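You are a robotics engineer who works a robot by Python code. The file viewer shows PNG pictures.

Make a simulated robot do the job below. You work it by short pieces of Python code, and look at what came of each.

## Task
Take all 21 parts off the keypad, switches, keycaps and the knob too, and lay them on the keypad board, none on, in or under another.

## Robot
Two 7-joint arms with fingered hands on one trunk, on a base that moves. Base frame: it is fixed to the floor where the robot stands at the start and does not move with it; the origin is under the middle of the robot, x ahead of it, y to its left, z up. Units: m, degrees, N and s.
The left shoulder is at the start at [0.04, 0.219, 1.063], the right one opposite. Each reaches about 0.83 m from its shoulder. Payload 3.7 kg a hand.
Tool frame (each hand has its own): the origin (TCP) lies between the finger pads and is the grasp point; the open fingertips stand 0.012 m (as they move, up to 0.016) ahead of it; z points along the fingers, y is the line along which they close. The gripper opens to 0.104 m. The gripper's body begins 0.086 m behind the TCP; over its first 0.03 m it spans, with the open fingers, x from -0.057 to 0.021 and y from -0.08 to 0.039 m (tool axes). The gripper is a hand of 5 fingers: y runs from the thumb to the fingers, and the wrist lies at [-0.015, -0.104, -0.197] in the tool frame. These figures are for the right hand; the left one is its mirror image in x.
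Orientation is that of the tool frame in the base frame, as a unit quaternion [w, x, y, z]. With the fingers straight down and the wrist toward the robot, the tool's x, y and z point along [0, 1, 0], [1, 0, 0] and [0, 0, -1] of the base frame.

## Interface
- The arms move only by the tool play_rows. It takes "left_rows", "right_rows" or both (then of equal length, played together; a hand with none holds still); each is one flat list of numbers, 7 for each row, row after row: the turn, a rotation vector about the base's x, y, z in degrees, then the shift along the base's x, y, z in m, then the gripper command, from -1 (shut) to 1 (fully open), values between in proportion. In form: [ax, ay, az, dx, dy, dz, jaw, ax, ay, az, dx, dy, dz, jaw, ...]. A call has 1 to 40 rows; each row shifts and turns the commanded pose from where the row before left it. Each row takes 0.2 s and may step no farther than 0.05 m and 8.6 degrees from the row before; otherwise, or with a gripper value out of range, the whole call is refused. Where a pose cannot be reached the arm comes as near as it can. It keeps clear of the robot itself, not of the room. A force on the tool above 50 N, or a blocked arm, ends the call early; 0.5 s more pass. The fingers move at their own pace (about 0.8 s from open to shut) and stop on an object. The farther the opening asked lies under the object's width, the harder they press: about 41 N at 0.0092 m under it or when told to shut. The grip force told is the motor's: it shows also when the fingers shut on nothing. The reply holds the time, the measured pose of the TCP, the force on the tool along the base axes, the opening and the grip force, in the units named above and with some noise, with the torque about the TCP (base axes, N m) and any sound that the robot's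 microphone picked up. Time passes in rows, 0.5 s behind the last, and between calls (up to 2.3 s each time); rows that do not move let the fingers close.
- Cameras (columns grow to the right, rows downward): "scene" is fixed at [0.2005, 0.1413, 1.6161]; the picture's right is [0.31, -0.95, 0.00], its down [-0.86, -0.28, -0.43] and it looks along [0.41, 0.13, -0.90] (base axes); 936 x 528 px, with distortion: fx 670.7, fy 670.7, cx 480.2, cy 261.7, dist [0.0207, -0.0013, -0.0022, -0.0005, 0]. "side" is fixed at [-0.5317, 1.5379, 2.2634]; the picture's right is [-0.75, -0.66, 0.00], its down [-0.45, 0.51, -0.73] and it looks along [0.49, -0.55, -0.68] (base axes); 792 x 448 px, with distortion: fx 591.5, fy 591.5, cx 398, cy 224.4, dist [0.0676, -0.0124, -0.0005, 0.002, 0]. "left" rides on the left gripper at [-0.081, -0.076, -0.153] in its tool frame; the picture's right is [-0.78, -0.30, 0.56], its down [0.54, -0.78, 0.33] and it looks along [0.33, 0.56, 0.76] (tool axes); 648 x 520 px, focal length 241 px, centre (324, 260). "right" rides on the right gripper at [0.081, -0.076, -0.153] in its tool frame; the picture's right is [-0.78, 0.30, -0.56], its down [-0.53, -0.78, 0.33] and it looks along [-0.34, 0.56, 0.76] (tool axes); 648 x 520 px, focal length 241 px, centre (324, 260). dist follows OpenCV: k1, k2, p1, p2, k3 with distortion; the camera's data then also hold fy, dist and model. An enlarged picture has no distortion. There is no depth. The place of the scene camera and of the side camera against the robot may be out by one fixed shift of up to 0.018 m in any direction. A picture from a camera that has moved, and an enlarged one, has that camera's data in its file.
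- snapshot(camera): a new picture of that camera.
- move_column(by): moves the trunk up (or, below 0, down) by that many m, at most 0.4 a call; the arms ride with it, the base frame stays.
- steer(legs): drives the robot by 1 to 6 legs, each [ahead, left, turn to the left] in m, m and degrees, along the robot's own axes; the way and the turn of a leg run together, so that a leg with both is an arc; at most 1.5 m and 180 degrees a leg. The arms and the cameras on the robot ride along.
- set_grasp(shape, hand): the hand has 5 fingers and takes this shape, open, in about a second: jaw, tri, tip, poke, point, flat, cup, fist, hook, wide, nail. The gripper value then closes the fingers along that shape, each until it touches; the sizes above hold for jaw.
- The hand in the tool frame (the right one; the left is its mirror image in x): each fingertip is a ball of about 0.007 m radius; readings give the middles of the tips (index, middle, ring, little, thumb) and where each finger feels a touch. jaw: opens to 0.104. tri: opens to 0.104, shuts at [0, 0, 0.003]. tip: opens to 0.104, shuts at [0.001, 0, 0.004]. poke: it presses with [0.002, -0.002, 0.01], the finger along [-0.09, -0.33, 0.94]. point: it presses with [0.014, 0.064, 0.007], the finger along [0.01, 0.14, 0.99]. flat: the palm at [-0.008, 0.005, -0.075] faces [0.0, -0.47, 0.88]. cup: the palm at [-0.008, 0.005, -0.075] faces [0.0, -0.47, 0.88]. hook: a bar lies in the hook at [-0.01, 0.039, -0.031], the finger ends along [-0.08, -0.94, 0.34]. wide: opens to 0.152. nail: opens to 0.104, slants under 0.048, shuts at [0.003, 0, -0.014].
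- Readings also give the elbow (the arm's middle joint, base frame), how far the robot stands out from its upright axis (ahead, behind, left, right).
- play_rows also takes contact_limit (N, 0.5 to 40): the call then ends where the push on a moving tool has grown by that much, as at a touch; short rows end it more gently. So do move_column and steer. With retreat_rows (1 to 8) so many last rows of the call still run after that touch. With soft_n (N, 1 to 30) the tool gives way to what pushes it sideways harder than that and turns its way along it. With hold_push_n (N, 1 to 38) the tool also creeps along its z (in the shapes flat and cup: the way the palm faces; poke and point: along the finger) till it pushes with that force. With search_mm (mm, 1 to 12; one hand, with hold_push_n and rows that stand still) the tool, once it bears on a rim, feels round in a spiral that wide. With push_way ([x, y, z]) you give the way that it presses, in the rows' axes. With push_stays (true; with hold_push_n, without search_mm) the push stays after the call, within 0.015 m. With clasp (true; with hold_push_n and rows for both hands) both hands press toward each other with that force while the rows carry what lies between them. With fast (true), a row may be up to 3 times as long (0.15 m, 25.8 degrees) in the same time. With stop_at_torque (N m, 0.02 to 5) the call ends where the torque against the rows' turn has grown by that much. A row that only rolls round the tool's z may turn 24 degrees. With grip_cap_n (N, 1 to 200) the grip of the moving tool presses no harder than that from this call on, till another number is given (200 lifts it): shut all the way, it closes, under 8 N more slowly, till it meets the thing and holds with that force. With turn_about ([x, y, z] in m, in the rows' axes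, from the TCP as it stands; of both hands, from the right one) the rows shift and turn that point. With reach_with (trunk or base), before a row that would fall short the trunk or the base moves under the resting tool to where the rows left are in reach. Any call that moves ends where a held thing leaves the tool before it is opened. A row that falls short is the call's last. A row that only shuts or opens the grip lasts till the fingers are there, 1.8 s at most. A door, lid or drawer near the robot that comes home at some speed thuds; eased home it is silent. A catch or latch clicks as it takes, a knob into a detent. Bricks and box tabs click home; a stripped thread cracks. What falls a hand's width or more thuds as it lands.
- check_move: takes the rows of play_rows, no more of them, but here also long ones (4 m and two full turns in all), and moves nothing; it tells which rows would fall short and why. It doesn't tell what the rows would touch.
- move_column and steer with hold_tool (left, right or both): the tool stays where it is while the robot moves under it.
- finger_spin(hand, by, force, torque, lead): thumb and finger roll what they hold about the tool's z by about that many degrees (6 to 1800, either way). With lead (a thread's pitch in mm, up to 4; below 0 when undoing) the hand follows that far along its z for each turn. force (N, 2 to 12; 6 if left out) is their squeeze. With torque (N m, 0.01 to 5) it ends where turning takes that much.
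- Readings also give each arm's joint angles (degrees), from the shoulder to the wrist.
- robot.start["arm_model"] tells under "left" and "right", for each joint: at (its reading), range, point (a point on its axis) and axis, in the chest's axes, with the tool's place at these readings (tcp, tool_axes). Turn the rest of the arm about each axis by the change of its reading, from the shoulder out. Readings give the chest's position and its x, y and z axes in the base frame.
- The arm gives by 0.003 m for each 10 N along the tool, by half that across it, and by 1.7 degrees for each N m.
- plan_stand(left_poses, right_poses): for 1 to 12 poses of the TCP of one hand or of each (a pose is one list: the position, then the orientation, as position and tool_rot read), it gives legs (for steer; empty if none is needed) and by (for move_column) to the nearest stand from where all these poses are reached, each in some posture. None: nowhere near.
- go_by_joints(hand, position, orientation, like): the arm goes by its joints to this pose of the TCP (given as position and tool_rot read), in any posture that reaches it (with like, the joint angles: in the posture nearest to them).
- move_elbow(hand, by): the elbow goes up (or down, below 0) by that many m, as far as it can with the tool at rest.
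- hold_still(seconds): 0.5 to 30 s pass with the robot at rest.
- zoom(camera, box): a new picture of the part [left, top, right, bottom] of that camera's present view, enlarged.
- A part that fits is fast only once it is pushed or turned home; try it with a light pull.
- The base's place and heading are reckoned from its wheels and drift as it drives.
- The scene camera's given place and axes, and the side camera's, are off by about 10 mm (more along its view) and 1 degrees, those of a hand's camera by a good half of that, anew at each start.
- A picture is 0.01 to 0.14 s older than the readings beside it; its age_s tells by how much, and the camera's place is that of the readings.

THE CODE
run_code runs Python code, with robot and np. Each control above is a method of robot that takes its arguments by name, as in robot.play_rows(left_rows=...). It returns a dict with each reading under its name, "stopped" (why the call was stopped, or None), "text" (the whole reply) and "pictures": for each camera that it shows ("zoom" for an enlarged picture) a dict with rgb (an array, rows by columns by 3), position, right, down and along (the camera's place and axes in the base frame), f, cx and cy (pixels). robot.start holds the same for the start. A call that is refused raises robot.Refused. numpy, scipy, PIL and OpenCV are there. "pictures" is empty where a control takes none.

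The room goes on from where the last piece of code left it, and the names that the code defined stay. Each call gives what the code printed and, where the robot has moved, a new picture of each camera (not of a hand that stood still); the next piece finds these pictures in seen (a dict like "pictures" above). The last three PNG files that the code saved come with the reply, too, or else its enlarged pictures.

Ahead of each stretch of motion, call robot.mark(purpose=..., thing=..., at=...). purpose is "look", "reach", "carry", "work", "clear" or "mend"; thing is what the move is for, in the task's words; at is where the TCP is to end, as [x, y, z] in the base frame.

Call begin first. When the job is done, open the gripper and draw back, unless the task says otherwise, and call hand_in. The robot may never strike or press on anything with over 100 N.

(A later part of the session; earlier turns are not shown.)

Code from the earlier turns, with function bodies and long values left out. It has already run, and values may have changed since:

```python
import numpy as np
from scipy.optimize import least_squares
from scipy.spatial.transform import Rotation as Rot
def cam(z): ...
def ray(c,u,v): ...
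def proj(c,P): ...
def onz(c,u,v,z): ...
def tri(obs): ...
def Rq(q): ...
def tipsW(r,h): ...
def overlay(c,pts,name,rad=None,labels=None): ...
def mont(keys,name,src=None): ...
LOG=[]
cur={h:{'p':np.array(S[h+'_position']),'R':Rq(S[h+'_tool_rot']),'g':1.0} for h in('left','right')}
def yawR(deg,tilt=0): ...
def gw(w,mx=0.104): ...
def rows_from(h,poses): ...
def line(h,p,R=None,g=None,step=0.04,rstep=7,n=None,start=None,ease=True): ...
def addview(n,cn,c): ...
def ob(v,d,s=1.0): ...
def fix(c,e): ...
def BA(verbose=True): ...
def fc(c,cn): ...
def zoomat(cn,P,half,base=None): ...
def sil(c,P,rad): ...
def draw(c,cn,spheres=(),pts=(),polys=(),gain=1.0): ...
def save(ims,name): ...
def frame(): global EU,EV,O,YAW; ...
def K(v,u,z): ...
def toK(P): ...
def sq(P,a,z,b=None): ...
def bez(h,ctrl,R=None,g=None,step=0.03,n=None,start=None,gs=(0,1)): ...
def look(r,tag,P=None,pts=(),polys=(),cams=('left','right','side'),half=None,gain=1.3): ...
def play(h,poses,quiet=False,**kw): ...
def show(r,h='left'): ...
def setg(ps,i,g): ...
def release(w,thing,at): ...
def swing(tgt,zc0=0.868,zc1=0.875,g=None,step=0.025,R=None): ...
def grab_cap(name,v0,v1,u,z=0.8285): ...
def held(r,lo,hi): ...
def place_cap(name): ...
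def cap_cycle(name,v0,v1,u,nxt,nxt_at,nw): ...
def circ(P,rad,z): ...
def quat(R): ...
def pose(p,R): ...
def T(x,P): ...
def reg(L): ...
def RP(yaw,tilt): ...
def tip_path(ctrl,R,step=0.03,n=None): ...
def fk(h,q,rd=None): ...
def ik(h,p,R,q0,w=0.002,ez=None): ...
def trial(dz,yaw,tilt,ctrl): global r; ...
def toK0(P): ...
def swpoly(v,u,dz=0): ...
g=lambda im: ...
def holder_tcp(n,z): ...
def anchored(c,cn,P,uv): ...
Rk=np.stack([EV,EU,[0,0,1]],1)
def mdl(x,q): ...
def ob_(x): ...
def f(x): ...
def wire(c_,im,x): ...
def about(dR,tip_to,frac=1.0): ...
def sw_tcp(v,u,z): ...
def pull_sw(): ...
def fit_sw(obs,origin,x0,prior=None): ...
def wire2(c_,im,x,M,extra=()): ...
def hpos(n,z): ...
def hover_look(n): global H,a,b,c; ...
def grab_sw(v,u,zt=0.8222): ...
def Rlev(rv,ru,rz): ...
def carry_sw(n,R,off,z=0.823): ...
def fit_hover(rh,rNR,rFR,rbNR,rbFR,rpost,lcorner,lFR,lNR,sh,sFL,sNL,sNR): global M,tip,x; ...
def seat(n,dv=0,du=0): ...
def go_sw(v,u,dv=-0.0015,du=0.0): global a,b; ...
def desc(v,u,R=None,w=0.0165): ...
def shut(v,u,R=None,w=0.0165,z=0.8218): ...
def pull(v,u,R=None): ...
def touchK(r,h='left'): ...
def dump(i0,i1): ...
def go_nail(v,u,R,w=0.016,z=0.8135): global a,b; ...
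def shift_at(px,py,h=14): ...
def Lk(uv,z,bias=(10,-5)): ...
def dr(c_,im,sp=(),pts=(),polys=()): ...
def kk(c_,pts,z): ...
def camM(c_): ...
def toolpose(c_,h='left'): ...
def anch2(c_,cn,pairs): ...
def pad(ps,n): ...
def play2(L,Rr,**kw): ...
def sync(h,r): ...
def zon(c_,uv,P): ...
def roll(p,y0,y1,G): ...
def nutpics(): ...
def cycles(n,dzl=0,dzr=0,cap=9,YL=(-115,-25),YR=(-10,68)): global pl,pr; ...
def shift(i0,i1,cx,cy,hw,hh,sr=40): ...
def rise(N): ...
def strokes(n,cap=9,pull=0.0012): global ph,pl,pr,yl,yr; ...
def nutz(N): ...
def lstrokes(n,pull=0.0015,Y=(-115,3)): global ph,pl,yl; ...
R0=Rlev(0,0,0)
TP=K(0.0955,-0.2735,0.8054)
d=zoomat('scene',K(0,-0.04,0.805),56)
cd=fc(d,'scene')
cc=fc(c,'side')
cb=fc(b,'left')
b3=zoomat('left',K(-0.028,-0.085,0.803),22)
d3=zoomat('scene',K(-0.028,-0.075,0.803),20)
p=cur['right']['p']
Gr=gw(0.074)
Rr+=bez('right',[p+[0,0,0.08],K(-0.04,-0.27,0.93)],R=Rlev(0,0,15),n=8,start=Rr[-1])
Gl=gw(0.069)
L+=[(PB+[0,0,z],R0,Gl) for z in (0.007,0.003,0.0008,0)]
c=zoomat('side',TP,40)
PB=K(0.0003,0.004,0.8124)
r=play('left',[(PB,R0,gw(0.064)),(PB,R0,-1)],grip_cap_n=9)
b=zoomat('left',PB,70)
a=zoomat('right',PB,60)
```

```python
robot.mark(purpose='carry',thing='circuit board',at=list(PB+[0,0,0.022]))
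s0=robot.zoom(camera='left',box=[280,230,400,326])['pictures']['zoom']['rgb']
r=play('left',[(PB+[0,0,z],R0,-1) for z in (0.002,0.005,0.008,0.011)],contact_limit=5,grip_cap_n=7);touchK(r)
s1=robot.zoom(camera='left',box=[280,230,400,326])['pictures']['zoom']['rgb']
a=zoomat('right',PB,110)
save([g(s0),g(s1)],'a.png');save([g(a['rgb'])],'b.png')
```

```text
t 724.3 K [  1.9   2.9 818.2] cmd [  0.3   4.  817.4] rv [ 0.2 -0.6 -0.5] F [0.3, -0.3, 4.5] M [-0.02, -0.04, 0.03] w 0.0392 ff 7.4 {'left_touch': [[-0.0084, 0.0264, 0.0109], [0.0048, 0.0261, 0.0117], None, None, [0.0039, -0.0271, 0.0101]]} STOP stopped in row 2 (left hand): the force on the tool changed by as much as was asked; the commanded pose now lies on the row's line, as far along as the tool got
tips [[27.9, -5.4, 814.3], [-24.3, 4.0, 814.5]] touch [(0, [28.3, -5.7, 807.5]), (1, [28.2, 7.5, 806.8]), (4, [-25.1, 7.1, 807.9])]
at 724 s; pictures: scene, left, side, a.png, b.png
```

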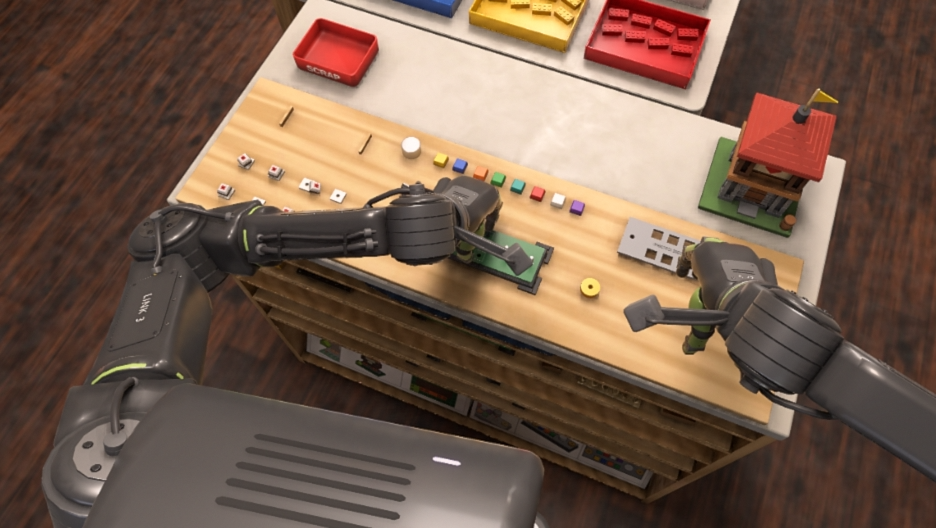

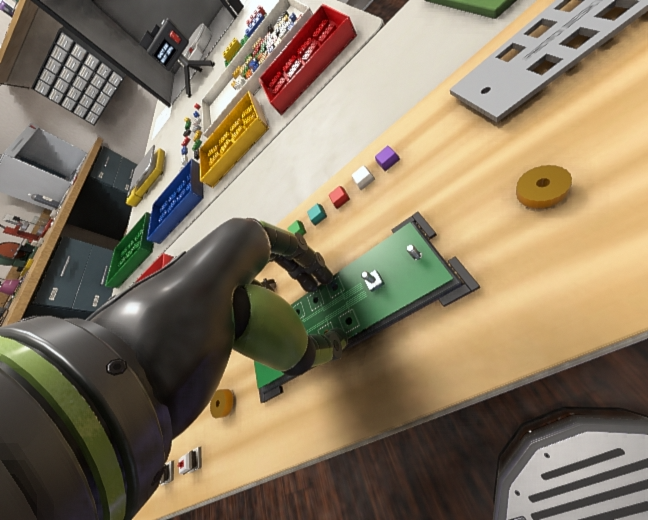

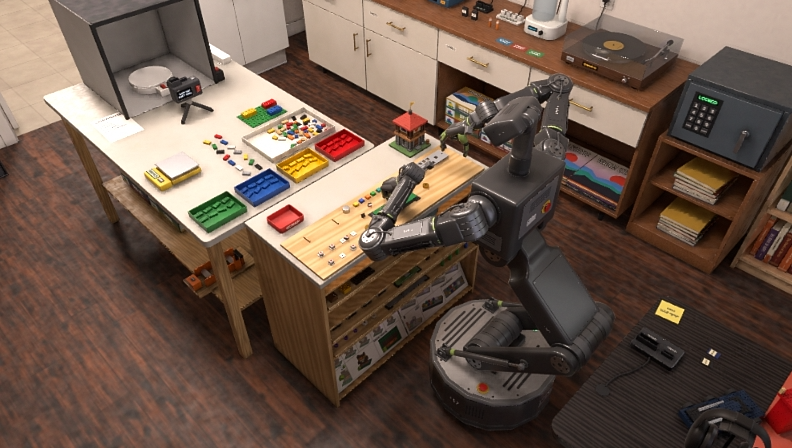

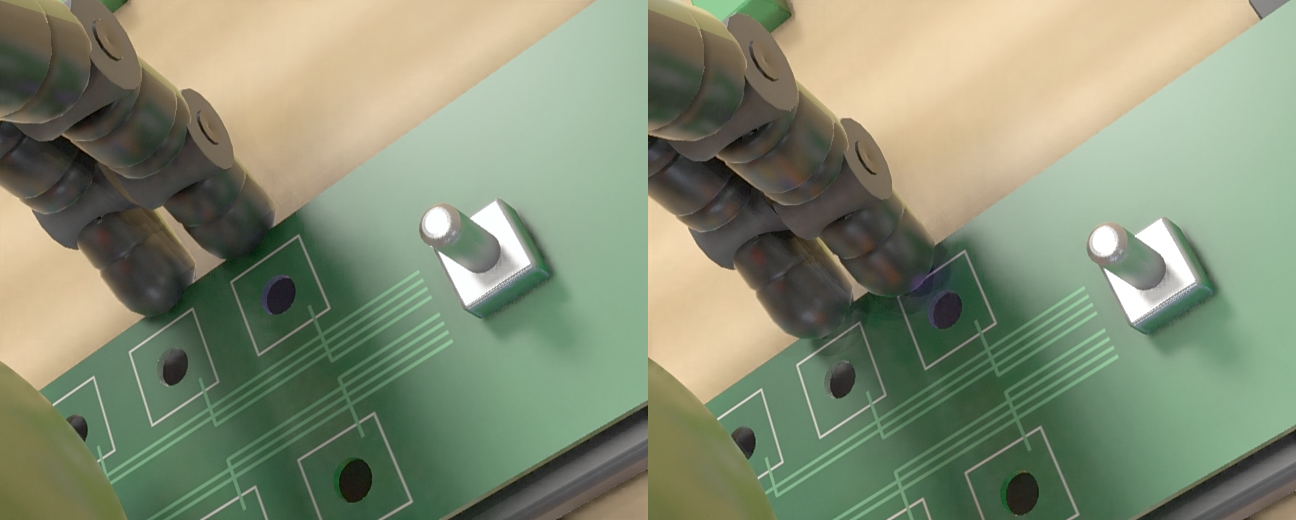

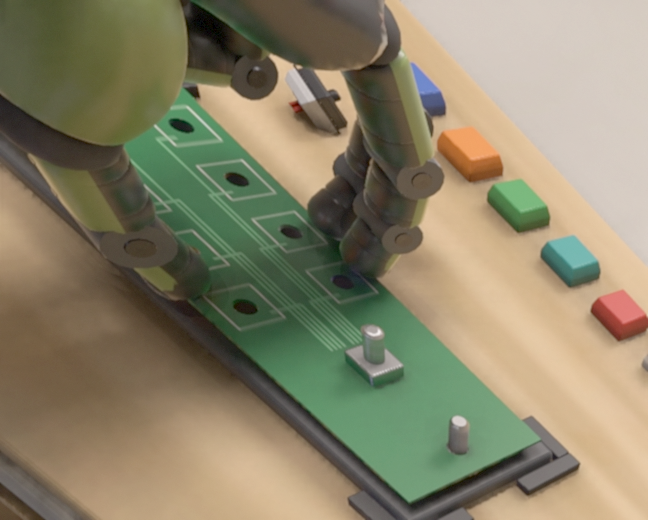

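```python
PB=K(0.0003,0.004,0.8101)
robot.mark(purpose='mend',thing='circuit board',at=list(PB))
p=cur['left']['p'];Gl=gw(0.066)
r=play('left',[(p,R0,Gl)],quiet=True)
if r['stopped']: r=play('left',[(cur['left']['p'],R0,Gl)],quiet=True)
r=play('left',[(PB+[0,0,z],R0,Gl) for z in (0.004,0.0015,0)],contact_limit=4);print([np.round(toK(q)*1000,1).tolist() for q in tipsW(r,'left')])
r=play('left',[(PB,R0,-1)],grip_cap_n=6);touchK(r);print([np.round(toK(q)*1000,1).tolist() for q in tipsW(r,'left')])
s0=robot.zoom(camera='left',box=[280,230,400,326])['pictures']['zoom']['rgb']
a=zoomat('right',PB,60)
save([g(s0),g(a['rgb'])],'a.png')
```

```text
t 726.8 K [ -0.6   2.6 808.8] cmd [  0.3   4.  810.1] rv [ 0.3 -0.5 -0.5] F [0.2, 0.4, 0.1] M [-0.02, 0.01, 0.05] w 0.0644 ff 0.0 {} 
[[39.7, -6.2, 805.5], [40.4, 10.1, 806.0], [-7.4, 27.5, 864.0], [-8.1, 37.9, 870.4], [-41.3, 2.8, 805.1]]
t 728.1 K [  0.8   3.  809. ] cmd [  0.3   4.  810.1] rv [ 0.2 -0.6 -0.4] F [0.4, -1.3, 4.1] M [-0.02, -0.05, -0.02] w 0.0502 ff 6.3 {'left_touch': [[-0.009, 0.0313, 0.0073], [0.0072, 0.0304, 0.0107], None, None, [-0.0002, -0.028, 0.0058]]} 
tips [[32.4, -6.7, 805.6], [-31.3, 3.0, 805.2]] touch [(0, [32.1, -6.2, 802.0]), (1, [31.3, 10.1, 798.6]), (4, [-27.2, 3.0, 802.9])]
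[[32.4, -6.7, 805.6], [34.1, 11.4, 805.8], [-6.4, 27.8, 869.8], [-7.4, 38.5, 875.1], [-31.3, 3.0, 805.2]]
at 728 s; pictures: scene, left, side, a.png
```

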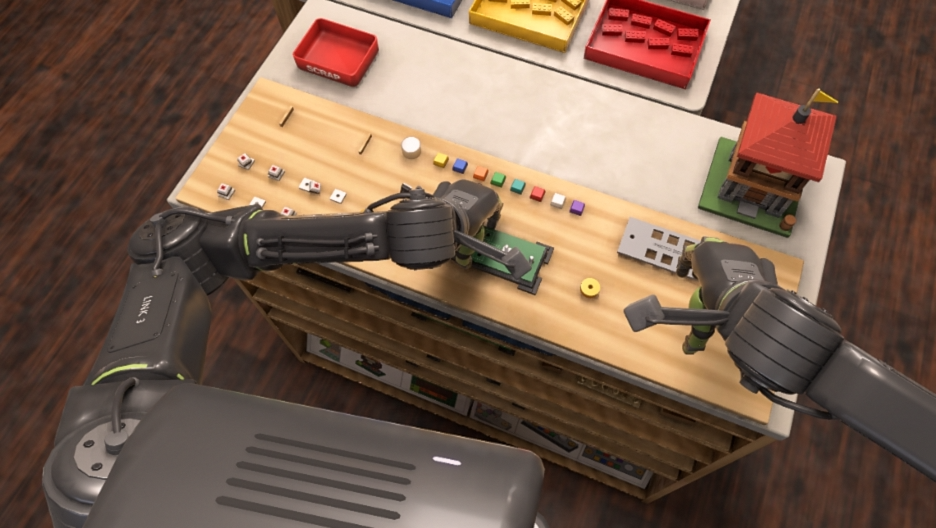

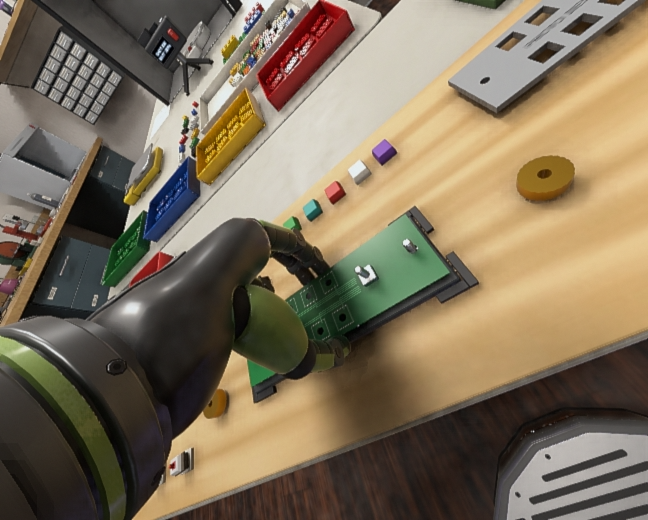

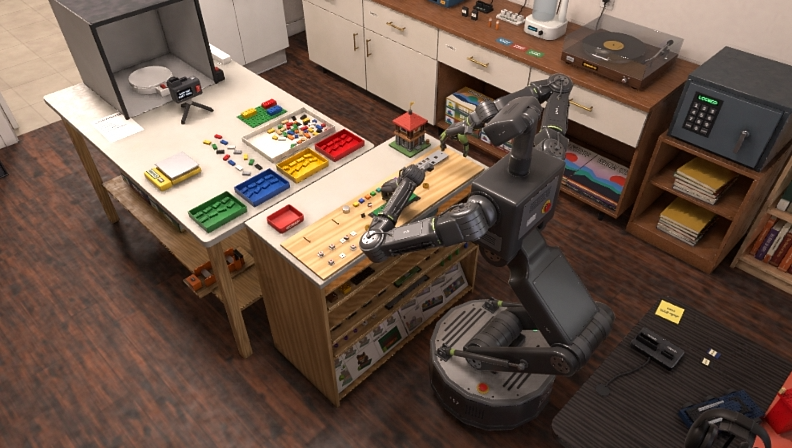

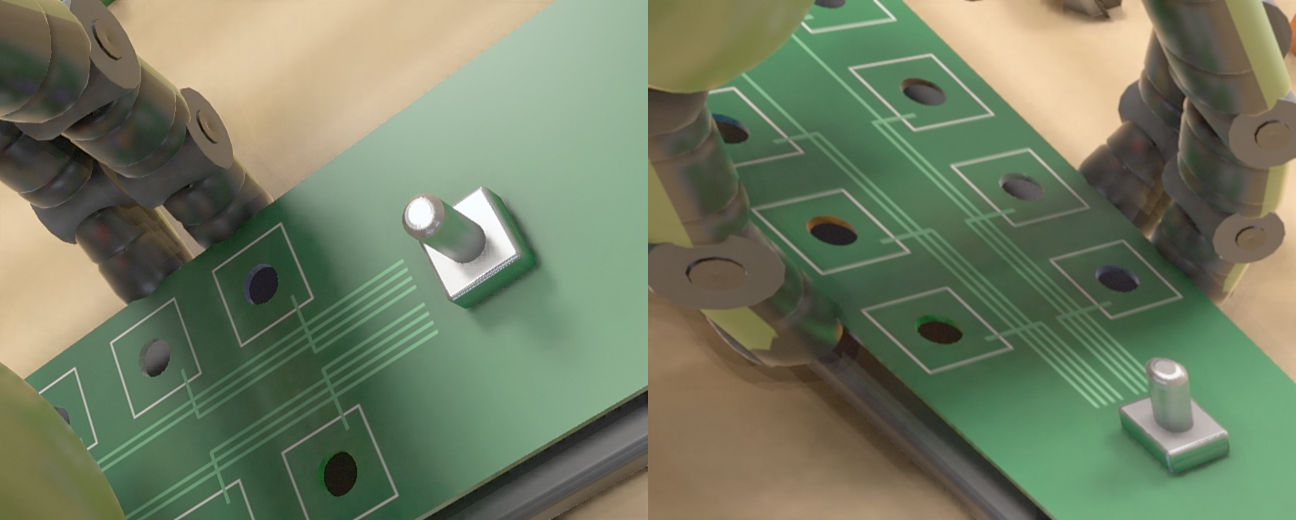

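```python
robot.mark(purpose='carry',thing='circuit board',at=list(PB+[0,0,0.022]))
r=play('left',[(PB+[0,0,z],R0,-1) for z in (0.002,0.005,0.008)],grip_cap_n=4);touchK(r);print([np.round(toK(q)*1000,1).tolist() for q in tipsW(r,'left')])
s1=robot.zoom(camera='left',box=[280,230,400,326])['pictures']['zoom']['rgb']
a=zoomat('right',PB,110)
save([g(s0),g(s1)],'a.png');save([g(a['rgb'])],'b.png')
```

```text
t 729.2 K [  0.6   2.8 815.8] cmd [  0.3   4.  818.1] rv [ 0.2 -0.3 -0.5] F [-0.7, -0.4, -1.1] M [0.0, 0.01, 0.05] w 0.0431 ff 4.3 {'left_touch': [[-0.0094, 0.0313, -0.0095], None, None, None, [0.0005, -0.0228, 0.0013]]} 
tips [[31.1, -5.4, 812.7], [-28.4, 3.3, 812.8]] touch [(0, [31.8, -6.9, 825.4]), (4, [-22.2, 3.5, 814.4])]
[[31.1, -5.4, 812.7], [29.1, 11.8, 812.0], [-5.1, 27.5, 878.6], [-5.3, 39.5, 884.3], [-28.4, 3.3, 812.8]]
at 729 s; pictures: scene, left, side, a.png, b.png
```

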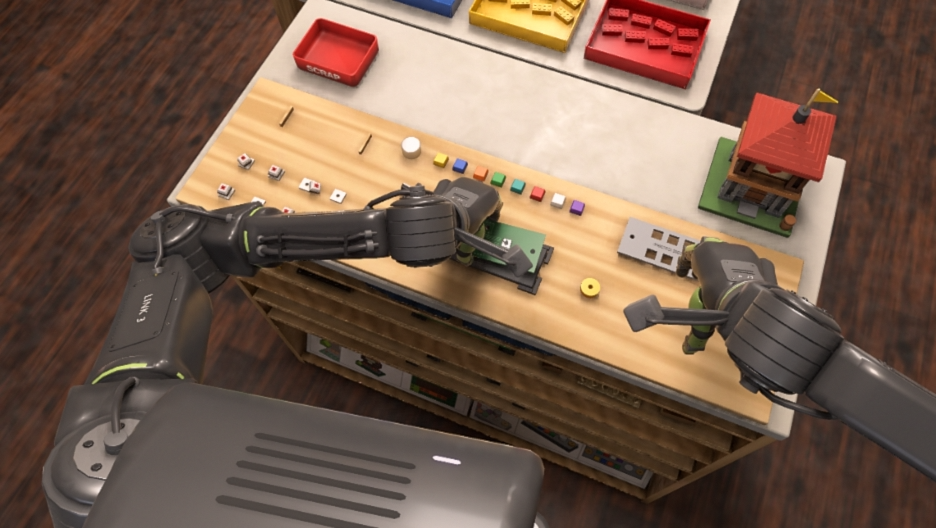

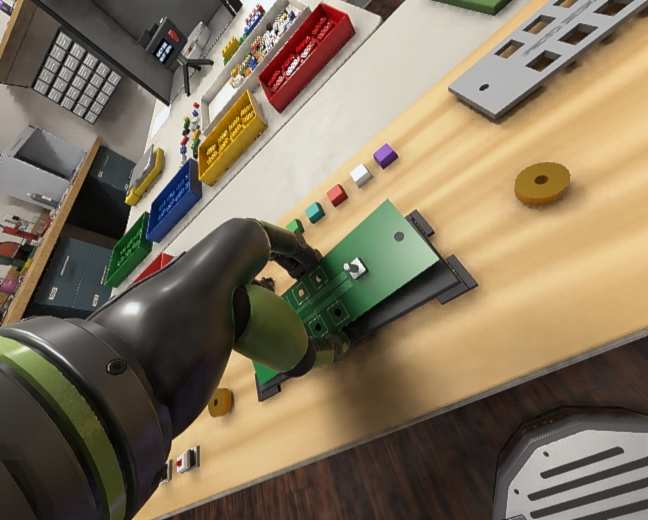

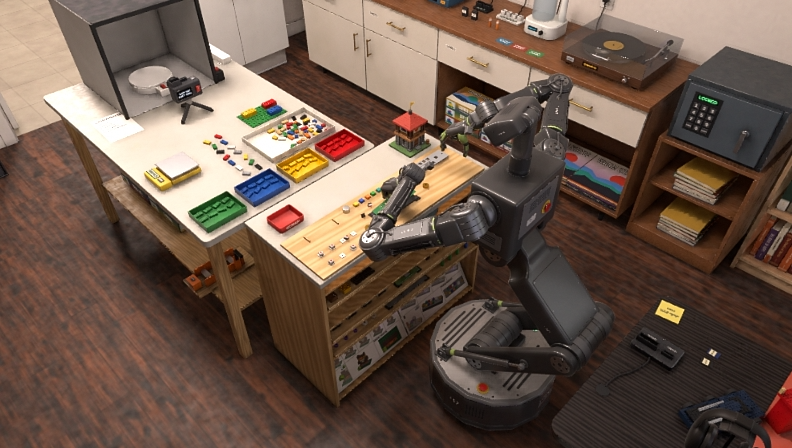

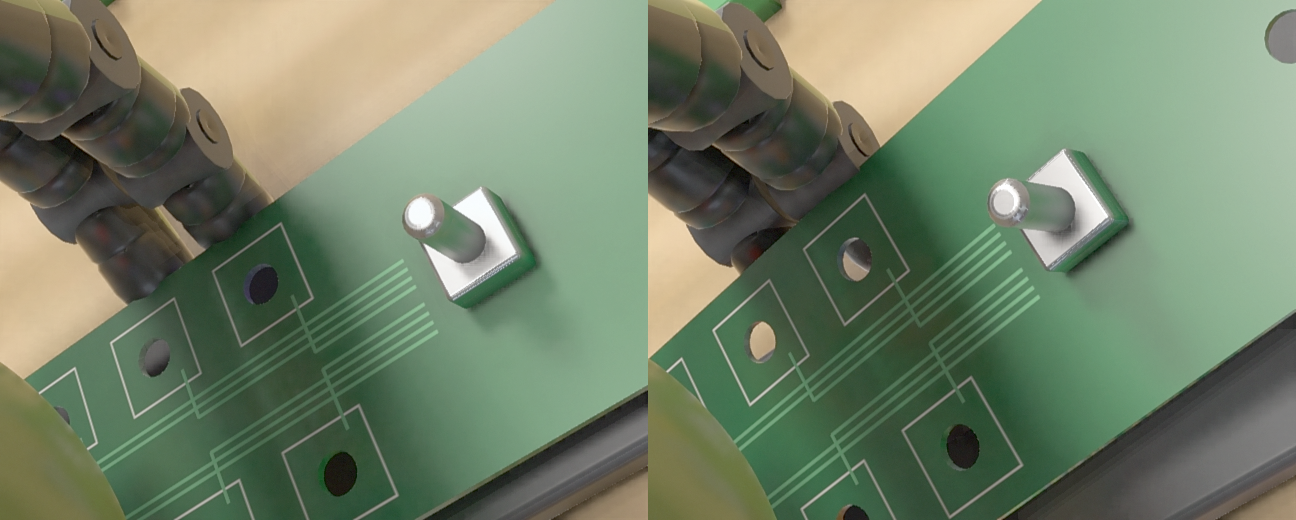

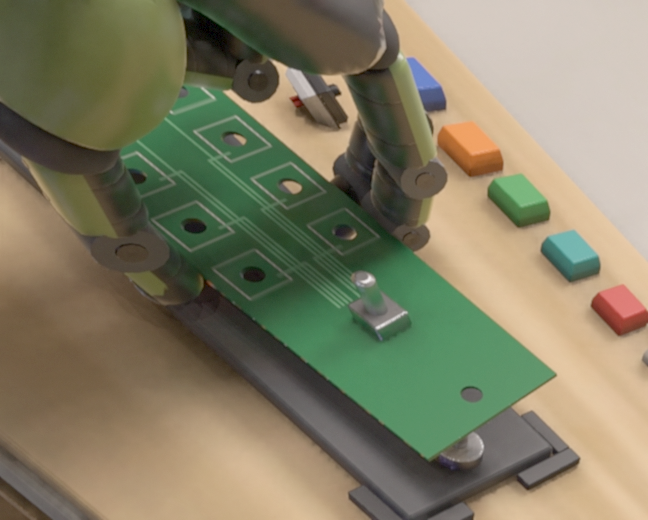

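```python
b=zoomat('left',K(0,0.0,0.815),130);bl=zoomat('left',K(-0.02,0.09,0.812),30);c=zoomat('side',K(0,0.02,0.815),34);d=zoomat('scene',K(0,-0.06,0.82),56)
a=zoomat('right',K(0,0.06,0.82),70)
save([g(b['rgb']),g(bl['rgb'])],'a.png');save([g(c['rgb']),g(d['rgb'])],'b.png');save([g(a['rgb'])],'c.png')
```

```text
at 729 s; pictures: a.png, b.png, c.png
```

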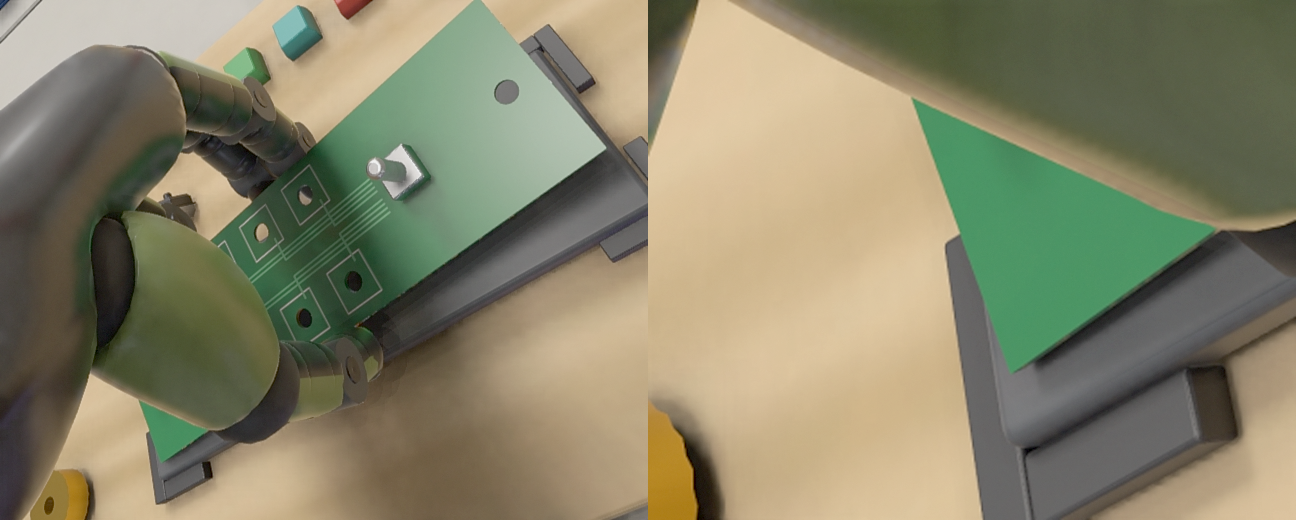

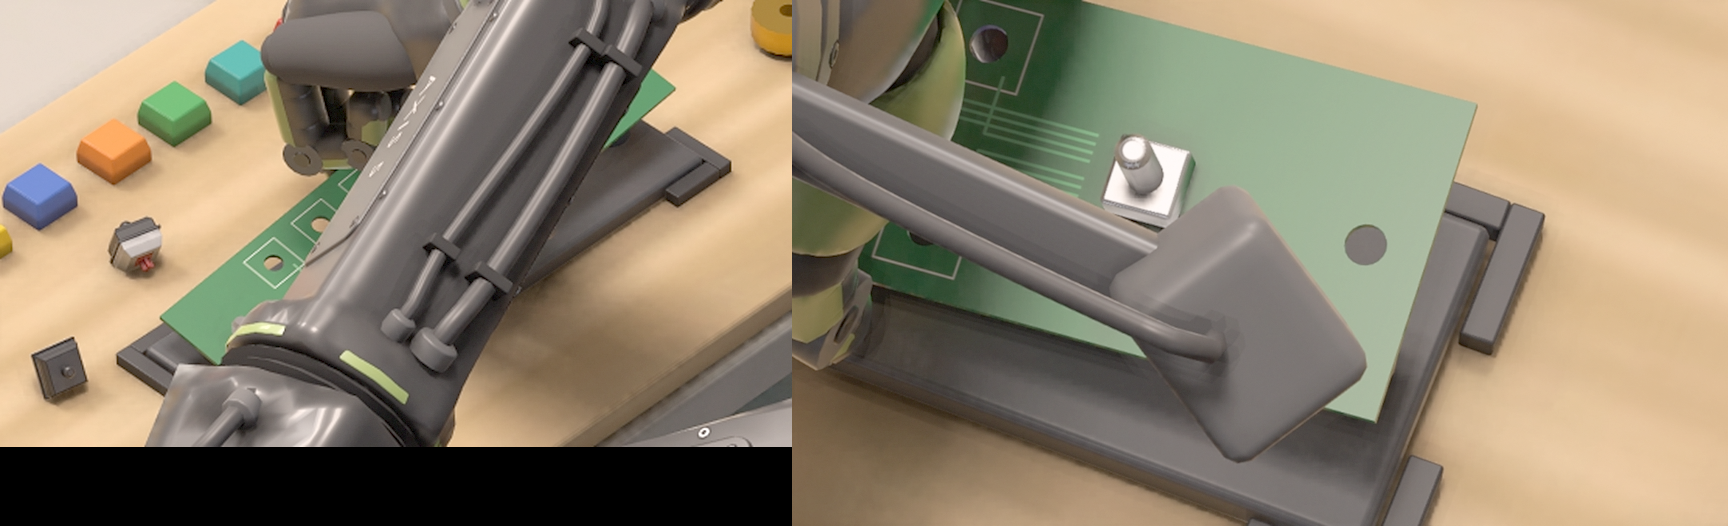

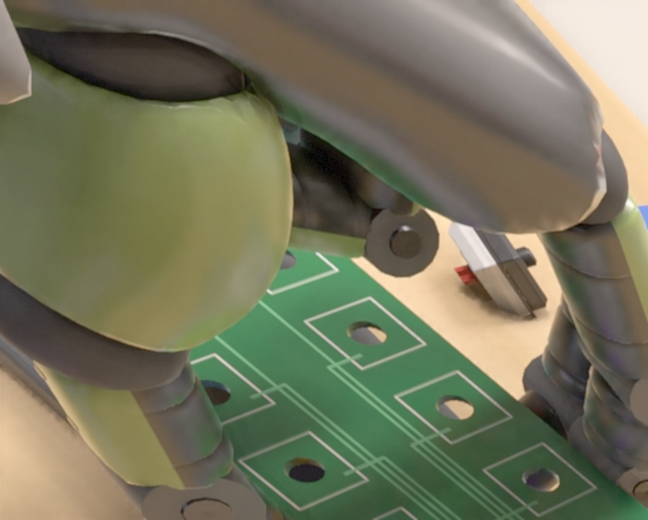

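```python
HW,HL=0.0268,0.093
def fit_pcb(obs,x0=None):
    org=K(0,0.007,0.8089)
    def M(x,q): return org+Rk@(x[:3]+Rot.from_rotvec(x[3:6]).apply(q))
    f=lambda x:np.concatenate([(proj(c_,M(x,np.array(q)))-uv)/s for c_,q,uv,s in obs])
    s=least_squares(f,np.zeros(6) if x0 is None else x0,x_scale=0.001,loss='soft_l1')
    print('centre',np.round(toK(M(s.x,np.zeros(3)))*1000,1),'rot',np.round(np.degrees(s.x[3:]),1),'res',np.round(s.fun,1))
    for nm,q in [('NL',(-HW,HL,0)),('FL',(HW,HL,0)),('NR',(-HW,-HL,0)),('FR',(HW,-HL,0)),('holeL',(0,0.083,0)),('holeR',(0,-0.083,0))]: print(nm,np.round(toK(M(s.x,np.array(q)))*1000,1),end=' ')
    print();return s.x,M
cb,cbl,cc,cd=fc(b,'left'),fc(bl,'left'),fc(c,'side'),fc(d,'scene')
obs=[(cb,(-HW,-HL,0),(606,148),3),(cb,(0,-0.083,0),(507,92),3),(cbl,(-HW,HL,0),(1015-648,371),12),(cc,(HW,HL,0),(161,317),3),(cc,(-HW,-HL,0),(676,89),3),
(cd,(-HW,-HL,0),(1378-792,418),6),(cd,(HW,-HL,0),(1477-792,104),6),(cd,(0,-0.083,0),(1365-792,244),6)]
xp,Mp=fit_pcb(obs)
r=robot.hold_still(seconds=0.5);LOG.append(r);show(r);touchK(r);print([np.round(toK(q)*1000,1).tolist() for q in tipsW(r,'left')])
s2=robot.zoom(camera='left',box=[280,230,400,326])['pictures']['zoom']['rgb']
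save([g(s1),g(s2)],'a.png')
```

```text
centre [  2.7   6.7 820.2] rot [ -6.9 -13.8   2.5] res [-0.1  0.2 -0.5  0.3  0.   0.   0.1  0.  -0.  -0.1 -0.   0.3  0.4 -0.1  0.6  0.1]
NL [-25.9  97.4 802.3] FL [ 26.1 100.5 814.9] NR [-20.7 -87.1 825.5] FR [ 31.3 -84.  838.1] holeL [  0.4  89.  809.8] holeR [  5.  -75.6 830.5] 
t 729.7 K [  0.6   2.6 815.9] cmd [  0.3   4.  818.1] rv [ 0.3 -0.5 -0.4] F [0.5, 0.0, 0.2] M [-0.02, 0.03, 0.02] w 0.0359 ff 4.1 {'left_touch': [None, None, None, None, [-0.0003, -0.0168, 0.0049]]} 
tips [[24.8, -5.5, 811.7], [-23.0, 2.4, 813.1]] touch [(4, [-16.1, 2.5, 810.9])]
[[24.8, -5.5, 811.7], [26.3, 11.4, 813.7], [-4.7, 26.3, 877.3], [-5.7, 39.1, 884.5], [-23.0, 2.4, 813.1]]
at 730 s; pictures: scene, left, side, a.png
```

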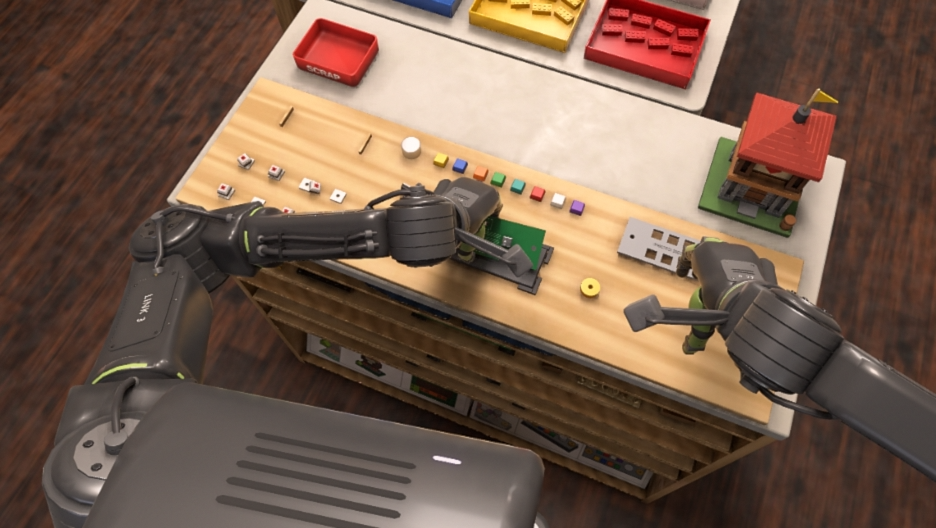

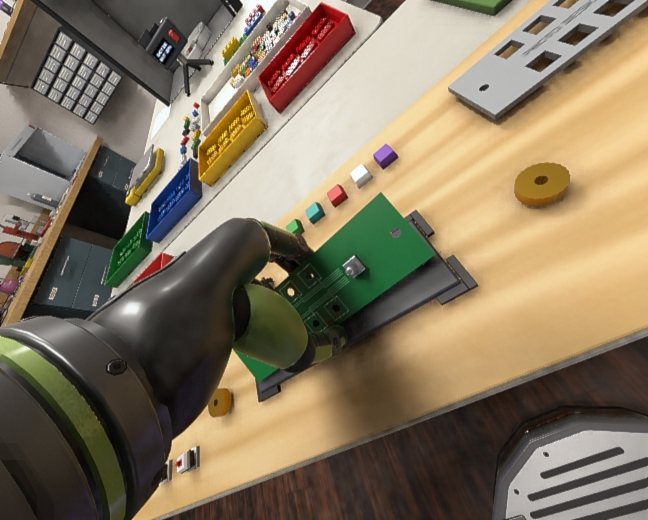

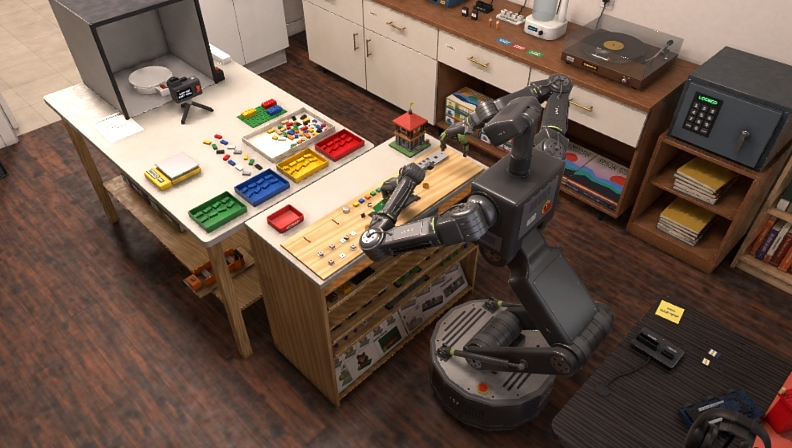

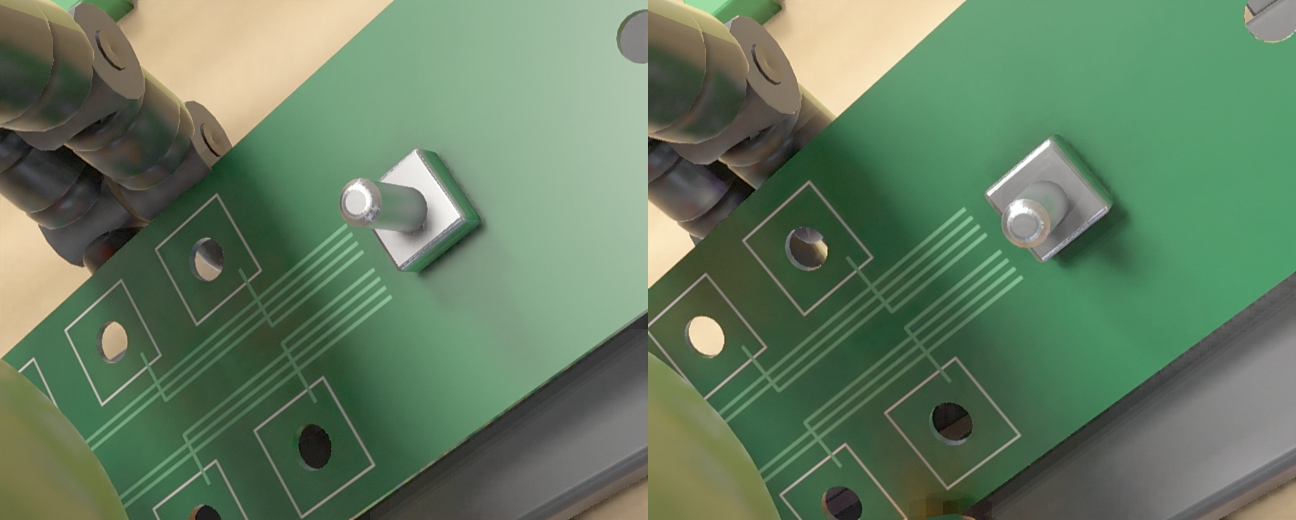

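```python
b=zoomat('left',K(0,0.0,0.815),140);c=zoomat('side',K(0,0.02,0.815),34);d=zoomat('scene',K(0,-0.06,0.82),56)
a=zoomat('right',K(0,0.0,0.82),100)
save([g(b['rgb']),g(a['rgb'])],'a.png');save([g(c['rgb']),g(d['rgb'])],'b.png')
```

```text
at 730 s; pictures: a.png, b.png
```

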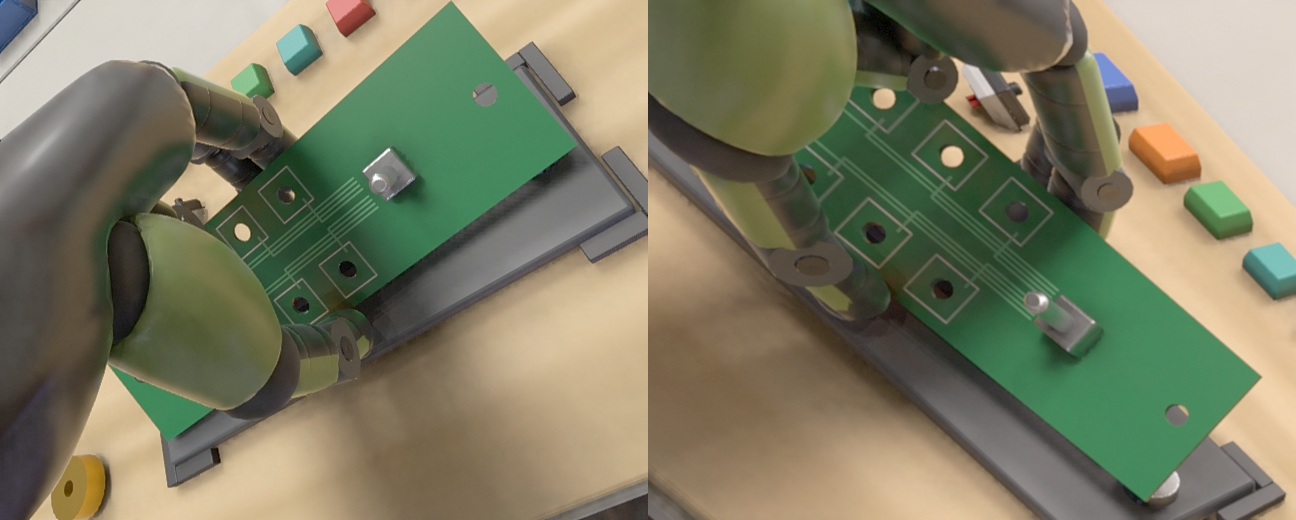

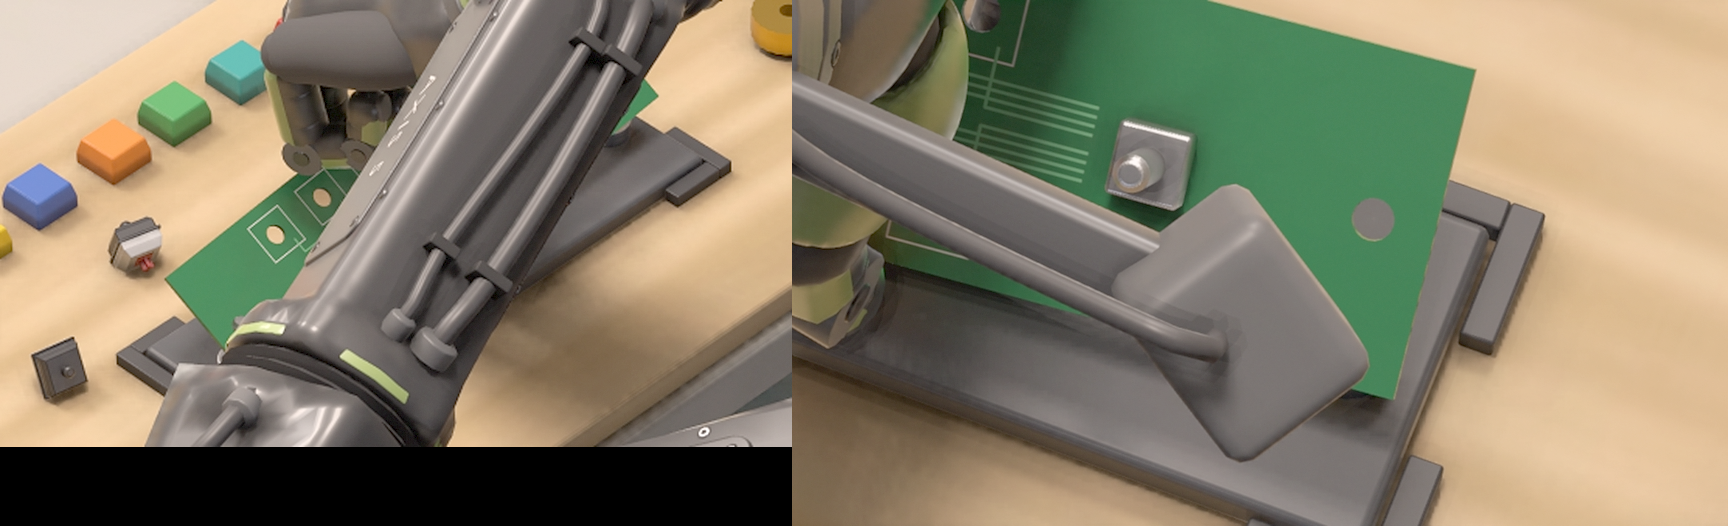

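```python
cb,cc,cd=fc(b,'left'),fc(c,'side'),fc(d,'scene')
obs=[(cb,(-HW,-HL,0),(576,146),3),(cb,(HW,-HL,0),(451,1),3),(cb,(0,-0.083,0),(485,95),3),(cb,(-HW,HL,0),(170,438),3),(cc,(HW,HL,0),(166,279),3),(cc,(-HW,-HL,0),(658,96),3),
(cd,(-HW,-HL,0),(1395-792,398),6),(cd,(HW,-HL,0),(1475-792,70),6),(cd,(0,-0.083,0),(1373-792,219),6)]
xp,Mp=fit_pcb(obs,xp)
for uq in (-0.012,-0.003,0.006):
    print(uq,np.round(toK(Mp(xp,np.array([-HW,uq,-0.0008])))*1000,1),np.round(toK(Mp(xp,np.array([HW,uq,-0.0008])))*1000,1))
print(LOG[-1]['text'][:900])
```

```text
centre [  4.2   7.4 826.1] rot [ -3.2 -37.    4.1] res [-0.1 -0.5 -0.6 -0.2 -0.6  0.1 -0.1  0.  -0.1  0.1  0.2  0.2 -0.   0.4  0.3  0.5  0.3  0.4]
NL [-21.8  97.8 803.1] FL [ 20.9 102.3 835.2] NR [-12.5 -87.5 817. ] FR [ 30.2 -83.  849.1] holeL [  0.1  90.1 819.9] holeR [  8.3 -75.3 832.3] 
-0.012 [-16.1  -6.8 810.3] [ 26.6  -2.3 842.4]
-0.003 [-16.5   2.1 809.7] [ 26.2   6.7 841.8]
0.006 [-17.   11.1 809. ] [ 25.7  15.6 841.1]
t: 729.7
left_position: [0.5941, 0.295, 0.8159]
left_tool_rot: [0.001, 0.733, 0.68, 0.005]
left_force: [0.5, 0.0, 0.2]
left_mean force: [0.16, 0.31, -0.14]
left_moment: [-0.02, 0.03, 0.02]
left_grip_width: 0.0359
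left_finger_force: 4.1
left_shape: tri
left_fingertips: [[-0.008, 0.0242, 0.0044], [0.0089, 0.0256, 0.0025], [0.024, -0.005, -0.0613], [0.0369, -0.006, -0.0684], [-0.0004, -0.0236, 0.0026]]
left_touch: [-, -, -, -, [-0.0003, -0.0168, 0.0049]]
left_joint angles: [58.4, 31.5, -64.7, 119.6, 33.3, -96.0, 66.3]
left_elbow: [0.4158, 0.5857, 0.9262]
right_position: [0.5351, 0.0236, 0.9309]
right_tool_rot: [0.003, 0.637, 0.771, 0.002]
right_force: [-0.9, 0.1, 0.2]
right_mean force: [0.23, -0.04, 0.3]
right_moment: [-0.02, -0.02, 0.05]
right_grip_width: 0.074
right_finger_force: 0.1
right_shape: tri
right_fingertips: [[0.0088, 0.0435, 0.0041], [-0.0083, 0.0443, 0.0038], [-0.0255, -0.0069
at 730 s; pictures: none, as the robot has not moved
```

```python
robot.mark(purpose='mend',thing='circuit board',at=list(PB+[0,0,0.004]))
ps=[(PB+[0,0,z],R0,gw(w)) for z,w in [(0.0075,0.040),(0.007,0.044),(0.0065,0.048),(0.006,0.052),(0.0055,0.056),(0.005,0.061),(0.0045,0.068)]]
r=play('left',ps,grip_cap_n=1.5);touchK(r)
if r['stopped']:
    r=play('left',[(PB+[0,0,0.0045],R0,gw(0.068))]*2);touchK(r)
b=zoomat('left',K(0,0.0,0.815),150);c=zoomat('side',K(0,0.02,0.815),34);d=zoomat('scene',K(0,-0.06,0.82),56)
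a=zoomat('right',K(0,-0.02,0.82),100)
save([g(b['rgb']),g(a['rgb'])],'a.png');save([g(c['rgb']),g(d['rgb'])],'b.png')
```

```text
t 733.1 K [  1.    2.5 812.2] cmd [  0.3   4.  814.6] rv [ 0.4 -0.4 -0.5] F [-1.1, -0.3, -0.2] M [-0.01, -0.02, -0.01] w 0.0689 ff 0.0 {} 
tips [[42.2, -6.2, 808.2], [-41.6, 3.6, 808.4]] touch []
at 733 s; pictures: scene, left, side, a.png, b.png
```

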